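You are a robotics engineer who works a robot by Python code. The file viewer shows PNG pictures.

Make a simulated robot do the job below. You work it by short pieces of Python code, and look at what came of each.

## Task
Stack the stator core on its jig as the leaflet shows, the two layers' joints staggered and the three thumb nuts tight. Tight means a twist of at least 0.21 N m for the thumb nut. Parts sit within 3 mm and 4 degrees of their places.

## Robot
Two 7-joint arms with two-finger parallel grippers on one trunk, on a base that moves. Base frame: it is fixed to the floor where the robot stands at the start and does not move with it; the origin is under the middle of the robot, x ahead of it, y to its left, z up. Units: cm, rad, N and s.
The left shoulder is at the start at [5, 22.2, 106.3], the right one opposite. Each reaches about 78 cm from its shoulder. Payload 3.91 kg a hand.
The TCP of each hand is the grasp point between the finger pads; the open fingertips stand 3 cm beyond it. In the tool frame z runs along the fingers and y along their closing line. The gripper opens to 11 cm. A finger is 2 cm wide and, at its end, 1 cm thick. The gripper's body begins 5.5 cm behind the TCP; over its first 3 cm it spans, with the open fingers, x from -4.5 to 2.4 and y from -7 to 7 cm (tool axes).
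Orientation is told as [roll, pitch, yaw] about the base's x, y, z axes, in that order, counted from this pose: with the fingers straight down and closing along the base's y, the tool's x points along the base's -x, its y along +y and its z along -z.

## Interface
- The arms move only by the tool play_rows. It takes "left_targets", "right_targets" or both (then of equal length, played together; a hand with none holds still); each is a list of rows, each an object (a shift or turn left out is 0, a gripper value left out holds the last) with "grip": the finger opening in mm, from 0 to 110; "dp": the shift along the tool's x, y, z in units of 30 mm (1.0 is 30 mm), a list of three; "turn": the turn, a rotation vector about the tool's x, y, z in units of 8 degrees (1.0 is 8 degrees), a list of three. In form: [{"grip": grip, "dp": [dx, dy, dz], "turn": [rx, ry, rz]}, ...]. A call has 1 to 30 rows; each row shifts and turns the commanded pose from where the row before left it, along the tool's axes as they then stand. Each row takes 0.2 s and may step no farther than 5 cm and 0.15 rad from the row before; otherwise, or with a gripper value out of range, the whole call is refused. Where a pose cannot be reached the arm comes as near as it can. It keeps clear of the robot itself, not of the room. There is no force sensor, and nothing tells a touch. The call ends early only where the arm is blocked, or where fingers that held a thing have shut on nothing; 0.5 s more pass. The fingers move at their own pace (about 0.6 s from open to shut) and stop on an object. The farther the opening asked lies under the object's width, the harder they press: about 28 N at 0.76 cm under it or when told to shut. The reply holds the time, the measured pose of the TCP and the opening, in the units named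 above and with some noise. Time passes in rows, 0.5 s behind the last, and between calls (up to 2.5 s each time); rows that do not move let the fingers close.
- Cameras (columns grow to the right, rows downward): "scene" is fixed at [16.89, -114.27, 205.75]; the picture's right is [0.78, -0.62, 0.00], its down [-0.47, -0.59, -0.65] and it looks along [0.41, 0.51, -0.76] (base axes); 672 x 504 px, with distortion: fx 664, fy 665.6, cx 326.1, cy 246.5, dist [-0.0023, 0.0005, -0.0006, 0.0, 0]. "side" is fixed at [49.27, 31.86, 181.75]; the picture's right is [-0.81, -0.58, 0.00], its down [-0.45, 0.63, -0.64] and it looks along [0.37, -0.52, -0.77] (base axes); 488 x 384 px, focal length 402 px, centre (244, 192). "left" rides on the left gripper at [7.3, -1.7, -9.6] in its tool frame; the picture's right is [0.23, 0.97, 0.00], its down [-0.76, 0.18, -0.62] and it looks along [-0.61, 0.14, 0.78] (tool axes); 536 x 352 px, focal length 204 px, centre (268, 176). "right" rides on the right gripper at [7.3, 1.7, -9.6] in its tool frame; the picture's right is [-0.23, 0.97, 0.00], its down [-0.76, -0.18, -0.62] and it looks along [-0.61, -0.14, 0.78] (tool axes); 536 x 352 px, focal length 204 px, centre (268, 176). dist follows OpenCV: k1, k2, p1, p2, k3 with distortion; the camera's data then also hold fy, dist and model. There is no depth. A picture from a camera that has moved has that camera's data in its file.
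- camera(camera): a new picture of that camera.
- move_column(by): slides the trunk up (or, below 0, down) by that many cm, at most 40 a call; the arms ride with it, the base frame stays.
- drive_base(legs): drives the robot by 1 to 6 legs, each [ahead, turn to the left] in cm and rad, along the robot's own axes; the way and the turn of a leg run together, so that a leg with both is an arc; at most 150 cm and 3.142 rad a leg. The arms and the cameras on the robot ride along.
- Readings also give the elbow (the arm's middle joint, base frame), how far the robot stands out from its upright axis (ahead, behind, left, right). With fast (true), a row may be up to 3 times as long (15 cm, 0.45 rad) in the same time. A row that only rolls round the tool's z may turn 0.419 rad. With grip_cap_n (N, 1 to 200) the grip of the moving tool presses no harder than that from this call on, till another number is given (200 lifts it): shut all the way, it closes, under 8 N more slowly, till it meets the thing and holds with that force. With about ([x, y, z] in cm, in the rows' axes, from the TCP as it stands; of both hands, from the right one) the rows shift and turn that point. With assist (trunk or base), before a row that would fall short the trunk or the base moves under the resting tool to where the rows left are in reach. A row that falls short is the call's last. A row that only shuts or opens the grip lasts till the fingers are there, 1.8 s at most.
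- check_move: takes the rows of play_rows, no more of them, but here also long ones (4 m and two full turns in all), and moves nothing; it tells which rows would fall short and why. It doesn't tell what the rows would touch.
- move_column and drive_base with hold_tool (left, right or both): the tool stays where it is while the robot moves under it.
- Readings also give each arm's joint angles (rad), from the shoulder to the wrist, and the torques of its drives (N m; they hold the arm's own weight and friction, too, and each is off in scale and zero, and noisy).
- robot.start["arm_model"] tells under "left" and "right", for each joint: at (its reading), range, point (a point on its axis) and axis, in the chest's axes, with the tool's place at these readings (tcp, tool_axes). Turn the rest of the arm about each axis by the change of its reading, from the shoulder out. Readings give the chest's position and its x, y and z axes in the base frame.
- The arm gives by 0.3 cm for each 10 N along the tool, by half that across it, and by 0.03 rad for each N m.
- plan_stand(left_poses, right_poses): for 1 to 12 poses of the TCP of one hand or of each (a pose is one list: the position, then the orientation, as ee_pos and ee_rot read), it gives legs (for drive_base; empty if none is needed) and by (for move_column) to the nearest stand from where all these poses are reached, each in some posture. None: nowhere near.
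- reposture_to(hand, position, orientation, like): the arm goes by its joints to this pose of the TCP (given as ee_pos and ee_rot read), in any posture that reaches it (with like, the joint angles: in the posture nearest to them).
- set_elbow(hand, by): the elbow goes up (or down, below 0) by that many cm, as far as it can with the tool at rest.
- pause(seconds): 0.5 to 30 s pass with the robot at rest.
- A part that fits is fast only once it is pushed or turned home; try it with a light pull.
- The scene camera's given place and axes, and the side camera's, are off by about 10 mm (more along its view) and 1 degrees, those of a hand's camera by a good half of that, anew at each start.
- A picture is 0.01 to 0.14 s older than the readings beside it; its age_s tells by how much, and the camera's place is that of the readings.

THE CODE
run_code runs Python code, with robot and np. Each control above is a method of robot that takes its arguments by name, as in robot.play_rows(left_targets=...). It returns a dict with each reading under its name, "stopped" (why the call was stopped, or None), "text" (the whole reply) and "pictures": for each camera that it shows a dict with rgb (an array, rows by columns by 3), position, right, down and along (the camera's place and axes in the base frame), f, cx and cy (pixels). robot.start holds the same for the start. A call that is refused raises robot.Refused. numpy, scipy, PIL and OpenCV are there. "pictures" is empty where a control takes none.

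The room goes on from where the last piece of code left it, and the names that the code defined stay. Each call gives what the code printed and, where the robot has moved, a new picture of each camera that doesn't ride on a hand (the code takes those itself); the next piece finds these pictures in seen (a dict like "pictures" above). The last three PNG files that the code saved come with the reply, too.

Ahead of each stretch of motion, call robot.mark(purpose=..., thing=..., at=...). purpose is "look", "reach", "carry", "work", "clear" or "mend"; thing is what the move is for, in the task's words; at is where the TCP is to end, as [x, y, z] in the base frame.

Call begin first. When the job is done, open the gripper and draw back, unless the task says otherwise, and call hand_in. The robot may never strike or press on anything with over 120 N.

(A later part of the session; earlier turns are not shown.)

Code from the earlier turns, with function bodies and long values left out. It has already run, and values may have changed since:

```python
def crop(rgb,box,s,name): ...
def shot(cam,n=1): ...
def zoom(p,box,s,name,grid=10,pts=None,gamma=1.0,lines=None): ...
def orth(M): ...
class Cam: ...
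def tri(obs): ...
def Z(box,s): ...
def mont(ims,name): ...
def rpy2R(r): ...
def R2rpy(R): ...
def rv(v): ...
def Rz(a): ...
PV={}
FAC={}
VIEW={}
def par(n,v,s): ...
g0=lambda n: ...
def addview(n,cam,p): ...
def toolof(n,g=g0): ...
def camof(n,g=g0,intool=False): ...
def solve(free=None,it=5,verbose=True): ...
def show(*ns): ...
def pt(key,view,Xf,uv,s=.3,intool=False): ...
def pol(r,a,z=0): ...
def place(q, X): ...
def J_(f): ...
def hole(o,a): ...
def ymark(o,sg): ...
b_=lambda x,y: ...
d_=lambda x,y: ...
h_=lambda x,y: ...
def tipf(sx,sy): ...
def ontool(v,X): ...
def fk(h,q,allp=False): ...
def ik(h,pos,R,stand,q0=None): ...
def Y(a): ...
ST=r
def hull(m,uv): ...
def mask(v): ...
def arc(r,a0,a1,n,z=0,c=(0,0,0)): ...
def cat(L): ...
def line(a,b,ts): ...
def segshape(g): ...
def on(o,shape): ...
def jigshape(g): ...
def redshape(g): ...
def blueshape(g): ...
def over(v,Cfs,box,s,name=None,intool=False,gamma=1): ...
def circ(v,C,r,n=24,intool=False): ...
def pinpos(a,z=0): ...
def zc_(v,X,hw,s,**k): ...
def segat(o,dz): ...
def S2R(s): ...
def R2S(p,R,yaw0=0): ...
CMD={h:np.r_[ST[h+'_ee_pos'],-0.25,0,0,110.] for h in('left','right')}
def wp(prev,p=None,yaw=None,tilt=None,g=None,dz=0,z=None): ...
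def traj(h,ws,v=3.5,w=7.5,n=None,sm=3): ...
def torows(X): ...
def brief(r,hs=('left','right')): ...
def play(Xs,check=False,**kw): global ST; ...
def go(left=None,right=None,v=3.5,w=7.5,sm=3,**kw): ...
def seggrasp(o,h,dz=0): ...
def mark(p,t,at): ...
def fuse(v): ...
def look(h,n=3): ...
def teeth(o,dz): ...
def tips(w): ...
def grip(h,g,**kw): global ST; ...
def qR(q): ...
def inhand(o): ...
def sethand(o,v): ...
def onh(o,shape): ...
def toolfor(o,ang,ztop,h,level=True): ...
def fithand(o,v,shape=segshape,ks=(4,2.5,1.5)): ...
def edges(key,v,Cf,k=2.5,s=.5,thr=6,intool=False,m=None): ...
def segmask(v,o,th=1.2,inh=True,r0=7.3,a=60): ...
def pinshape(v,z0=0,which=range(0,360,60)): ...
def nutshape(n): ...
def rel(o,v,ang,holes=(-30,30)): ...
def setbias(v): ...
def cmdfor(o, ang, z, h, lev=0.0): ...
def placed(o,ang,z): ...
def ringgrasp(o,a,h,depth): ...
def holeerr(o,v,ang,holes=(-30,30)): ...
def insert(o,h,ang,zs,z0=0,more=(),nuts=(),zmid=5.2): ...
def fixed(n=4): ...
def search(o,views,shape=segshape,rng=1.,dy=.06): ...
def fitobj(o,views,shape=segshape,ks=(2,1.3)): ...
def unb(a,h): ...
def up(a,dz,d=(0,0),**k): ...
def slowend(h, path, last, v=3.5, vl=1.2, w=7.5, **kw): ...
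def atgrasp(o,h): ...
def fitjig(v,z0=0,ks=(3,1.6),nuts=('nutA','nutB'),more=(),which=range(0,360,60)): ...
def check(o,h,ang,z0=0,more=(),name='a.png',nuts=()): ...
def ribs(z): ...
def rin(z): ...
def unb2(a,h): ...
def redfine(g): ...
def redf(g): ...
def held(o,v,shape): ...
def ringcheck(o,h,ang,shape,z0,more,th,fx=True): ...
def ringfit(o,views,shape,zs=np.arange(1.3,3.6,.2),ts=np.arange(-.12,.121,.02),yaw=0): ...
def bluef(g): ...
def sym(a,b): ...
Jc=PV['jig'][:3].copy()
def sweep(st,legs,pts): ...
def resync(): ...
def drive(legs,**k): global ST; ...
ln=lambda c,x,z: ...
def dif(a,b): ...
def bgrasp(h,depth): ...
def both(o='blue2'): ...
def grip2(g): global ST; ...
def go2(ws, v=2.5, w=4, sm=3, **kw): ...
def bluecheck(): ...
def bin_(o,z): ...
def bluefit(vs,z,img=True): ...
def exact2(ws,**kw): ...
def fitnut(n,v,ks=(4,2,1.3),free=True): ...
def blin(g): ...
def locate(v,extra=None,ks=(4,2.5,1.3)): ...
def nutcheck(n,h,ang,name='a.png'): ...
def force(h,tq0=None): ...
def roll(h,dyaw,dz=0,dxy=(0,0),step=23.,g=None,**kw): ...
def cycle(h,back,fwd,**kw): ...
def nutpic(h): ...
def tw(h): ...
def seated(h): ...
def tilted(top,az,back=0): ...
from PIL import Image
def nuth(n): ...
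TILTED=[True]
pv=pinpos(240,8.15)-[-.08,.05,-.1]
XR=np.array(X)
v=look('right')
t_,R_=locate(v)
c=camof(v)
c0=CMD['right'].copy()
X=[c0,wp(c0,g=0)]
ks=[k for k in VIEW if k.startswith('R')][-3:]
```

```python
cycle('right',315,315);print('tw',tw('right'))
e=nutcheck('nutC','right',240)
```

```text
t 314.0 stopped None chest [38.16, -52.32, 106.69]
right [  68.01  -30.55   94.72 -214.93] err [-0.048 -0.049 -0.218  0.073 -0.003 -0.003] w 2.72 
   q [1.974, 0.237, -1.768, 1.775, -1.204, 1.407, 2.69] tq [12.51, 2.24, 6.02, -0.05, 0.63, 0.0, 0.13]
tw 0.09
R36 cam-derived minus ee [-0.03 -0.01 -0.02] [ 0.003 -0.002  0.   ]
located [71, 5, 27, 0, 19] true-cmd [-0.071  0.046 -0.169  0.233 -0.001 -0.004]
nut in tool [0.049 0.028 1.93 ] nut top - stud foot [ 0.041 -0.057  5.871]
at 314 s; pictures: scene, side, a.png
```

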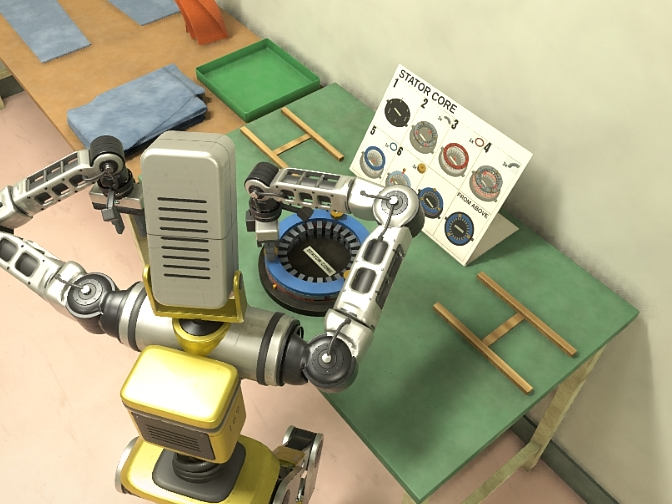

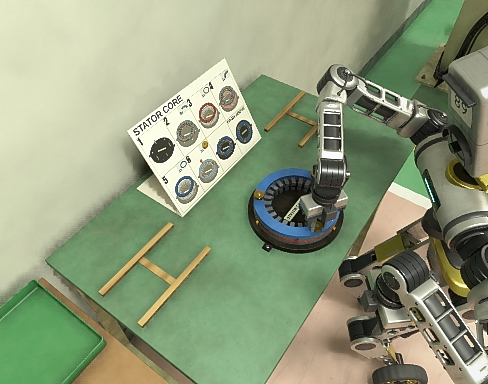

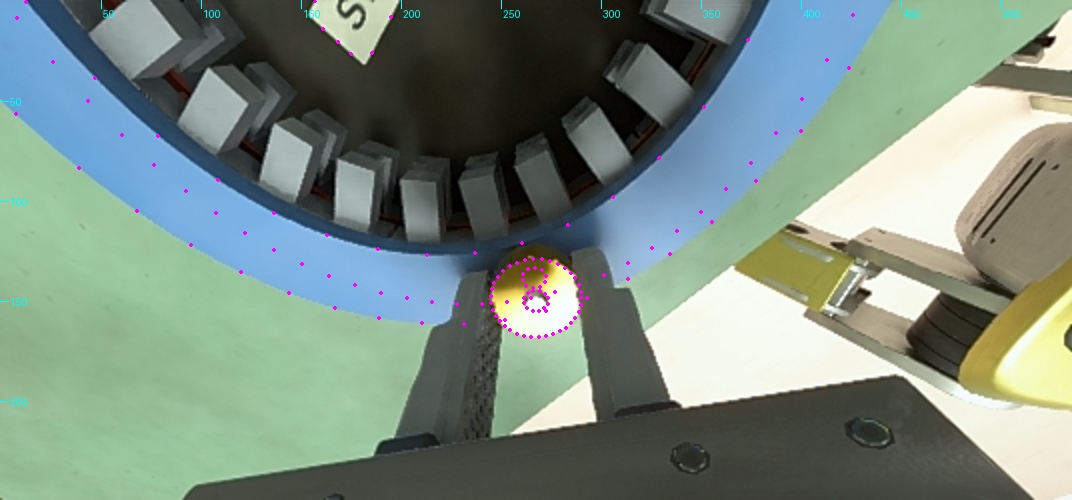

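```python
cycle('right',180,30);print('tw',tw('right'))
tot=30
while tot<190 and not ST['stopped']:
    t_w=tw('right')
    if t_w>=.43 or ST['right_grip_width']>2.84: break
    st=20 if t_w<.15 else float(np.clip((.48-t_w)/.014,4,12))
    st=min(st,193-tot)
    roll('right',-st,grip_cap_n=26);tot+=st;print('tot',tot,'tw',tw('right'))
e=nutcheck('nutC','right',240)
```

```text
t 317.8 stopped None chest [38.14, -52.3, 106.64]
right [ 67.95 -30.56  94.82 -64.57] err [-0.108 -0.059 -0.118  0.427  0.007 -0.   ] w 2.72 
   q [1.77, 0.26, -1.545, 1.78, -1.37, 1.6, 0.122] tq [12.37, 1.43, 5.5, 0.62, 0.52, 0.34, 0.23]
tw 0.19
t 318.6 stopped None chest [38.07, -52.42, 106.69]
right [ 67.94 -30.55  94.82 -76.55] err [-0.118 -0.049 -0.118  0.453 -0.001 -0.   ] w 2.73 
   q [1.789, 0.255, -1.569, 1.775, -1.353, 1.583, 0.326] tq [12.5, 2.06, 5.62, -0.03, 0.02, -0.21, 0.32]
tot 42.0 tw 0.28
t 319.3 stopped None chest [38.08, -52.42, 106.68]
right [ 67.94 -30.55  94.81 -88.24] err [-0.118 -0.049 -0.128  0.765  0.001  0.001] w 2.73 
   q [1.799, 0.255, -1.58, 1.775, -1.346, 1.574, 0.529] tq [12.52, 2.0, 5.55, -0.36, 0.07, -0.29, 0.42]
tot 54.0 tw 0.38
t 320.0 stopped None chest [38.1, -52.4, 106.68]
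right [ 67.93 -30.58  94.81 -95.28] err [-0.128 -0.079 -0.128  0.86   0.002 -0.002] w 2.73 
   q [1.806, 0.257, -1.587, 1.78, -1.342, 1.566, 0.653] tq [12.04, 2.04, 5.42, 0.57, 0.52, -0.13, 0.5]
tot 61.14285714285714 tw 0.46
R37 cam-derived minus ee [ 0.02 -0.11 -0.02] [0.001 0.001 0.002]
located [65, 31, 6, 10, 35] true-cmd [-0.088 -0.025 -0.123  0.956  0.004 -0.001]
nut in tool [0.095 0.019 2.064] nut top - stud foot [0.023 0.026 5.783]
at 320 s; pictures: scene, side, a.png
```

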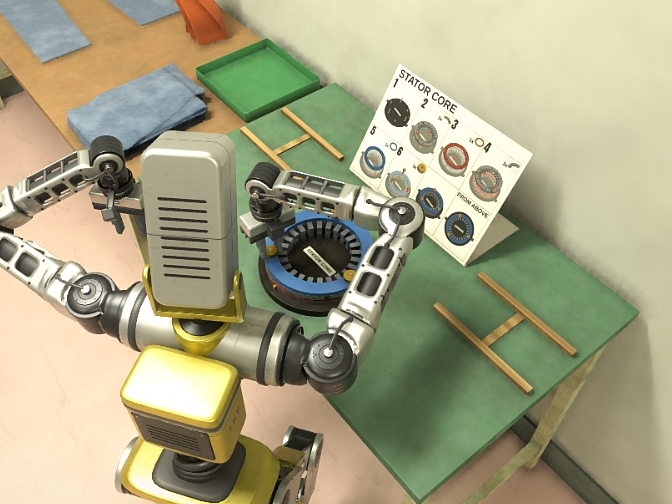

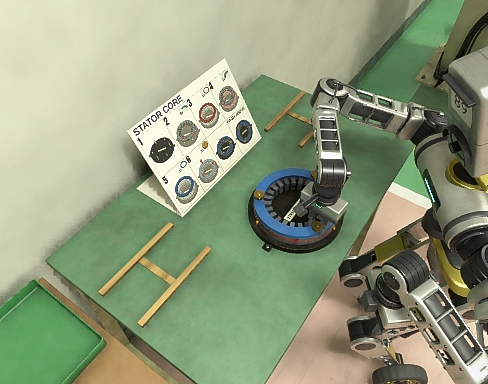

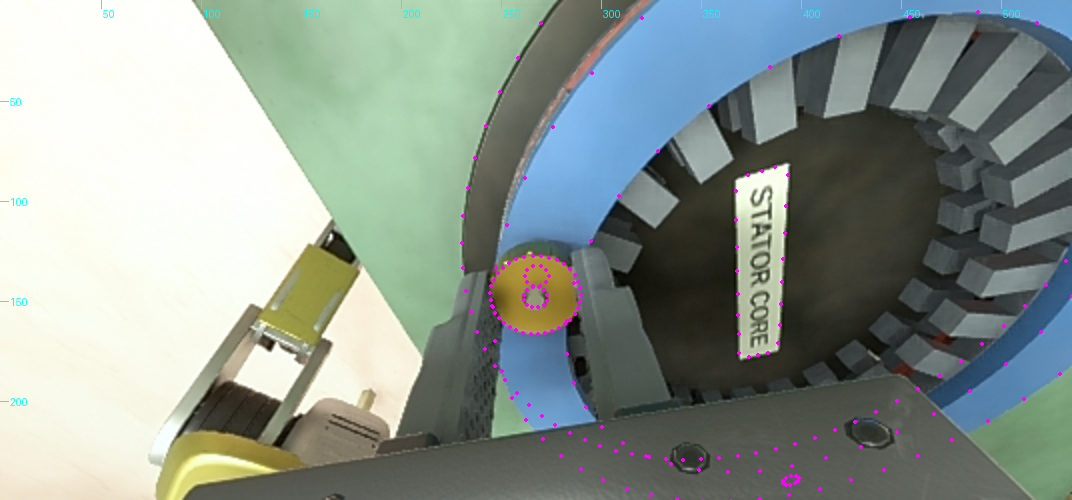

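```python
pe=np.array([72,-60,106.])
mark('clear','thumb nut',pe)
grip('right',42)
c0=CMD['right'].copy();path=[dict(p=c0[:3]+[0,0,7]),dict(p=pe,yaw=-140)]
X=traj('right',path);txt=robot.check_move(right_targets=torows(X))['text'];print(txt)
if 'every row' in txt: go(right=path)
s,d=fixed()
cs_=camof(s).proj(np.array([Jc]))[0].astype(int);cd_=camof(d).proj(np.array([Jc]))[0].astype(int)
zoom(VIEW[s]['p'],(cs_[0]-75,cs_[1]-75,cs_[0]+75,cs_[1]+60),7,'a.png',grid=0)
zoom(VIEW[d]['p'],(cd_[0]-60,cd_[1]-58,cd_[0]+60,cd_[1]+50),8,'b.png',grid=0)
```

```text
t 320.5 stopped None chest [38.07, -52.42, 106.68]
right [ 67.97 -30.52  94.81 -95.8 ] err [-0.088 -0.019 -0.128  0.344 -0.001 -0.002] w 4.22 
   q [1.806, 0.257, -1.588, 1.777, -1.339, 1.567, 0.661] tq [12.86, 2.06, 5.56, -0.11, -0.12, -0.25, 0.1]
every row is in reach
t 323.6 stopped None chest [38.08, -52.41, 106.72]
right [  72.09  -60.08  105.94 -139.74] err [ 0.09  -0.08  -0.06   0.255 -0.001 -0.006] w 4.22 
   q [2.138, 1.274, -1.335, 2.361, -0.862, 1.96, 1.161] tq [4.79, -2.5, 3.11, -2.37, -0.18, -0.08, 0.01]
at 324 s; pictures: scene, side, a.png, b.png
```

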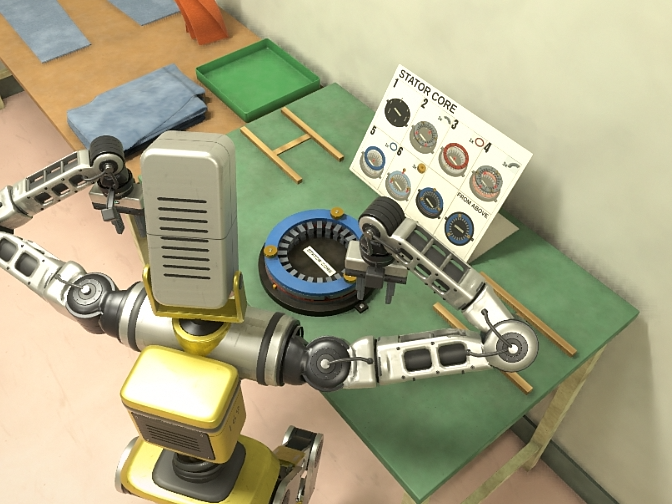

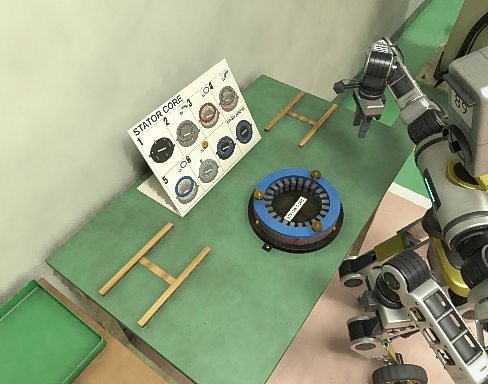

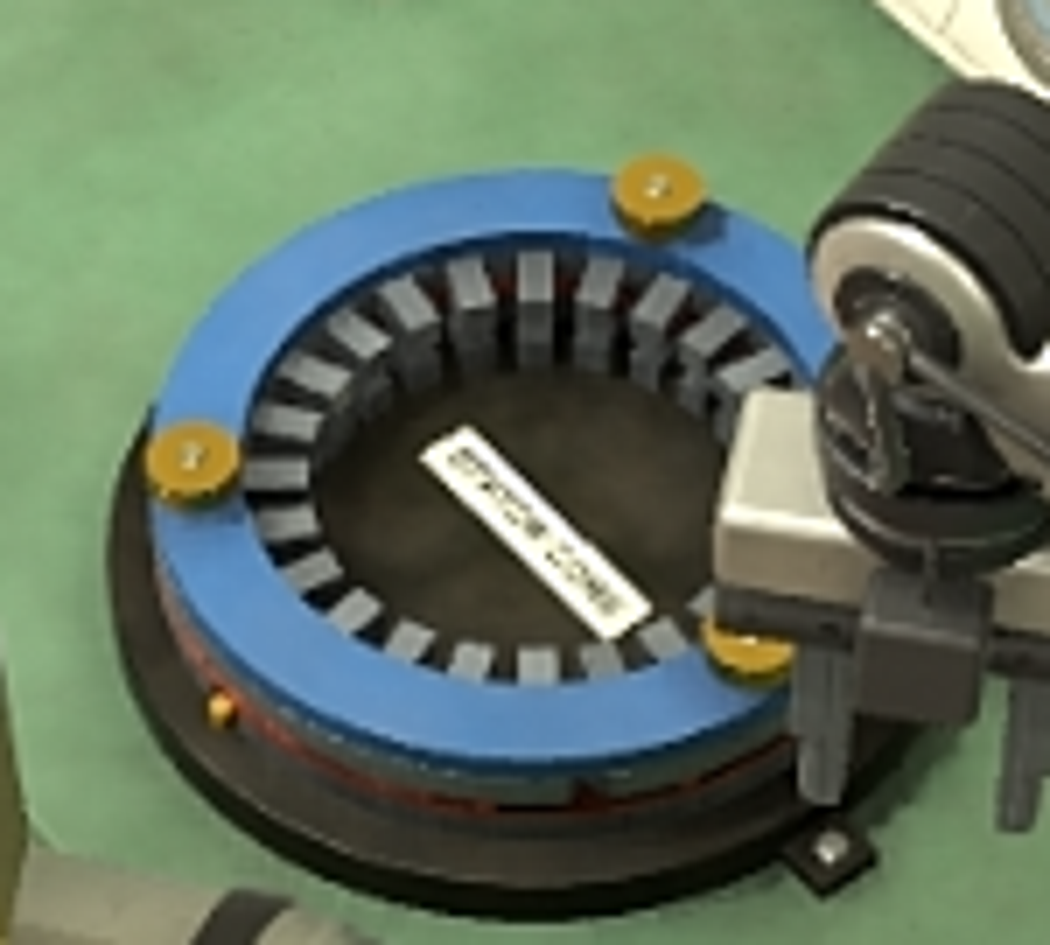

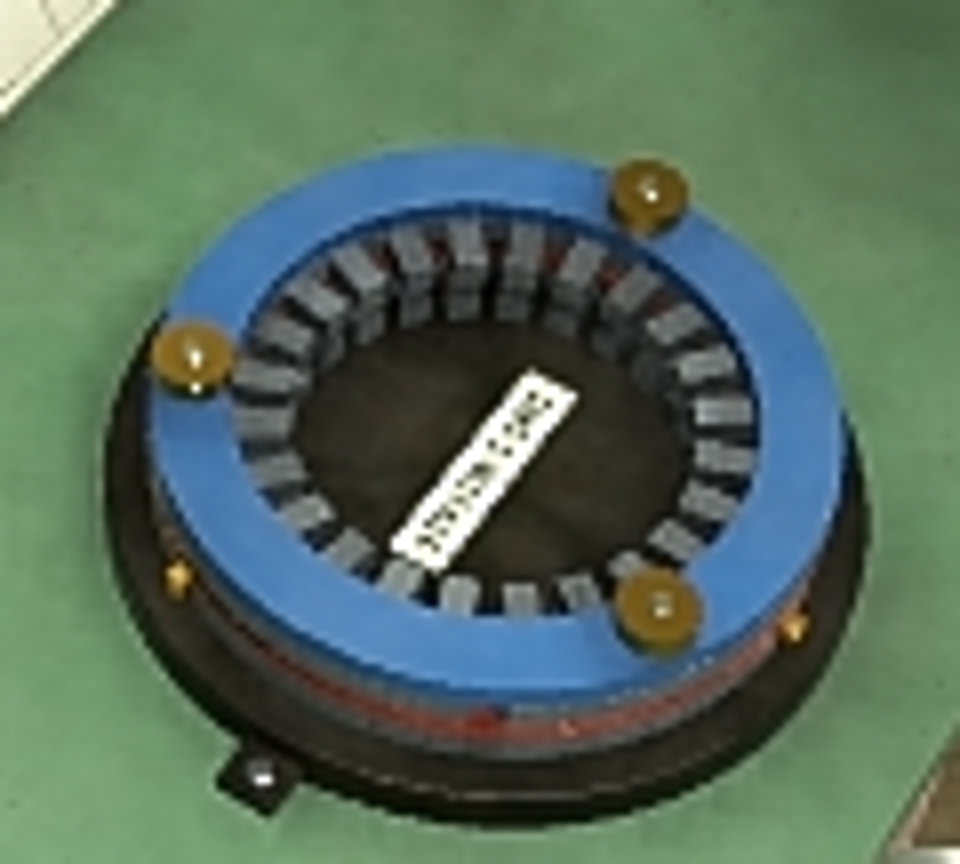

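```python
try: ringfit('Pblue',[s,d],blueshape,zs=[4.25],ts=[0])
except Exception as ex: print(ex)
for a in(0,120,240):
    n='fin%d'%a;par(n,pinpos(a,5.8),[.05,.05,.5])
    for k in(2,1.3):
        ms=[edges(vv+n+'e',vv,nutshape(n),k) for vv in([d] if a==0 else [s,d])];solve([n],it=2,verbose=False)
    print(a,(PV[n]-pinpos(a)).round(2),ms)
mont([Image.fromarray(robot.start['pictures']['scene']['rgb']),Image.fromarray(VIEW[s]['p']['rgb'].astype(np.uint8))],'a.png')
mont([Image.fromarray(robot.start['pictures']['side']['rgb']),Image.fromarray(VIEW[d]['p']['rgb'].astype(np.uint8))],'b.png')
```

```text
Pblue [ 77.524 -36.008  91.206  -1.58   -0.002   0.   ] [0.018 0.017 0.023 0.004 0.003 0.002] [95, 102] [0.19, 0.11]
[(0, [0.04, 0.01, 4.24]), (60, [0.05, -0.0, 4.21]), (120, [0.07, -0.0, 4.22]), (180, [0.08, 0.01, 4.24]), (240, [0.07, 0.03, 4.26]), (300, [0.05, 0.03, 4.26])]
0 [0.02 0.01 5.68] [23]
120 [0.02 0.01 5.74] [24, 24]
240 [0.01 0.   5.77] [23, 23]
at 324 s; pictures: a.png, b.png
```

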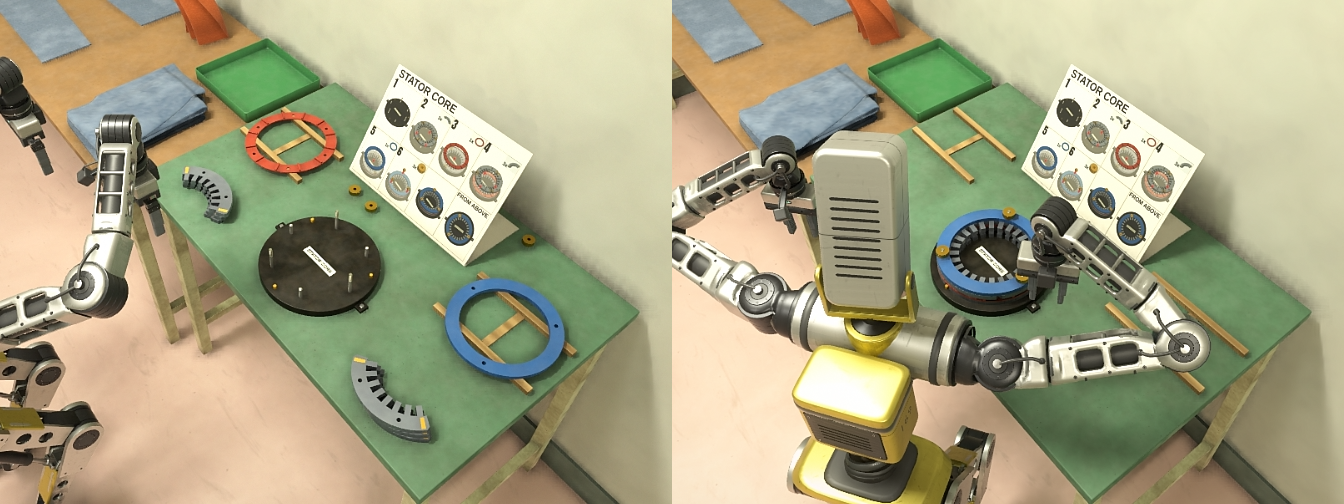

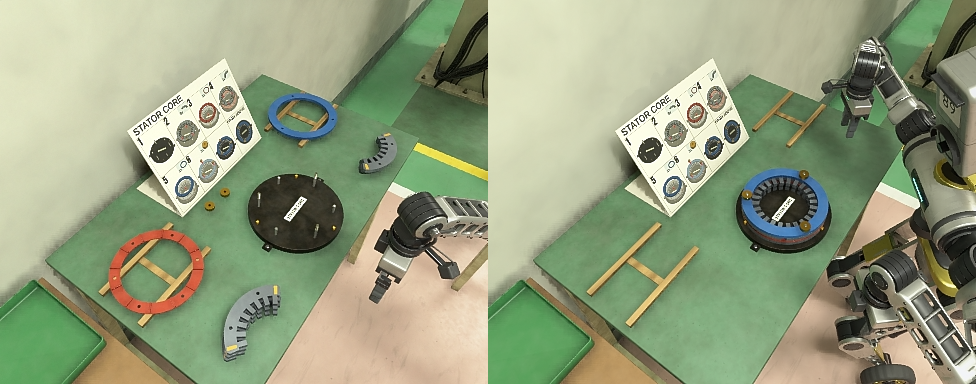

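Request:
hand_in()

```text
Handed in.
```

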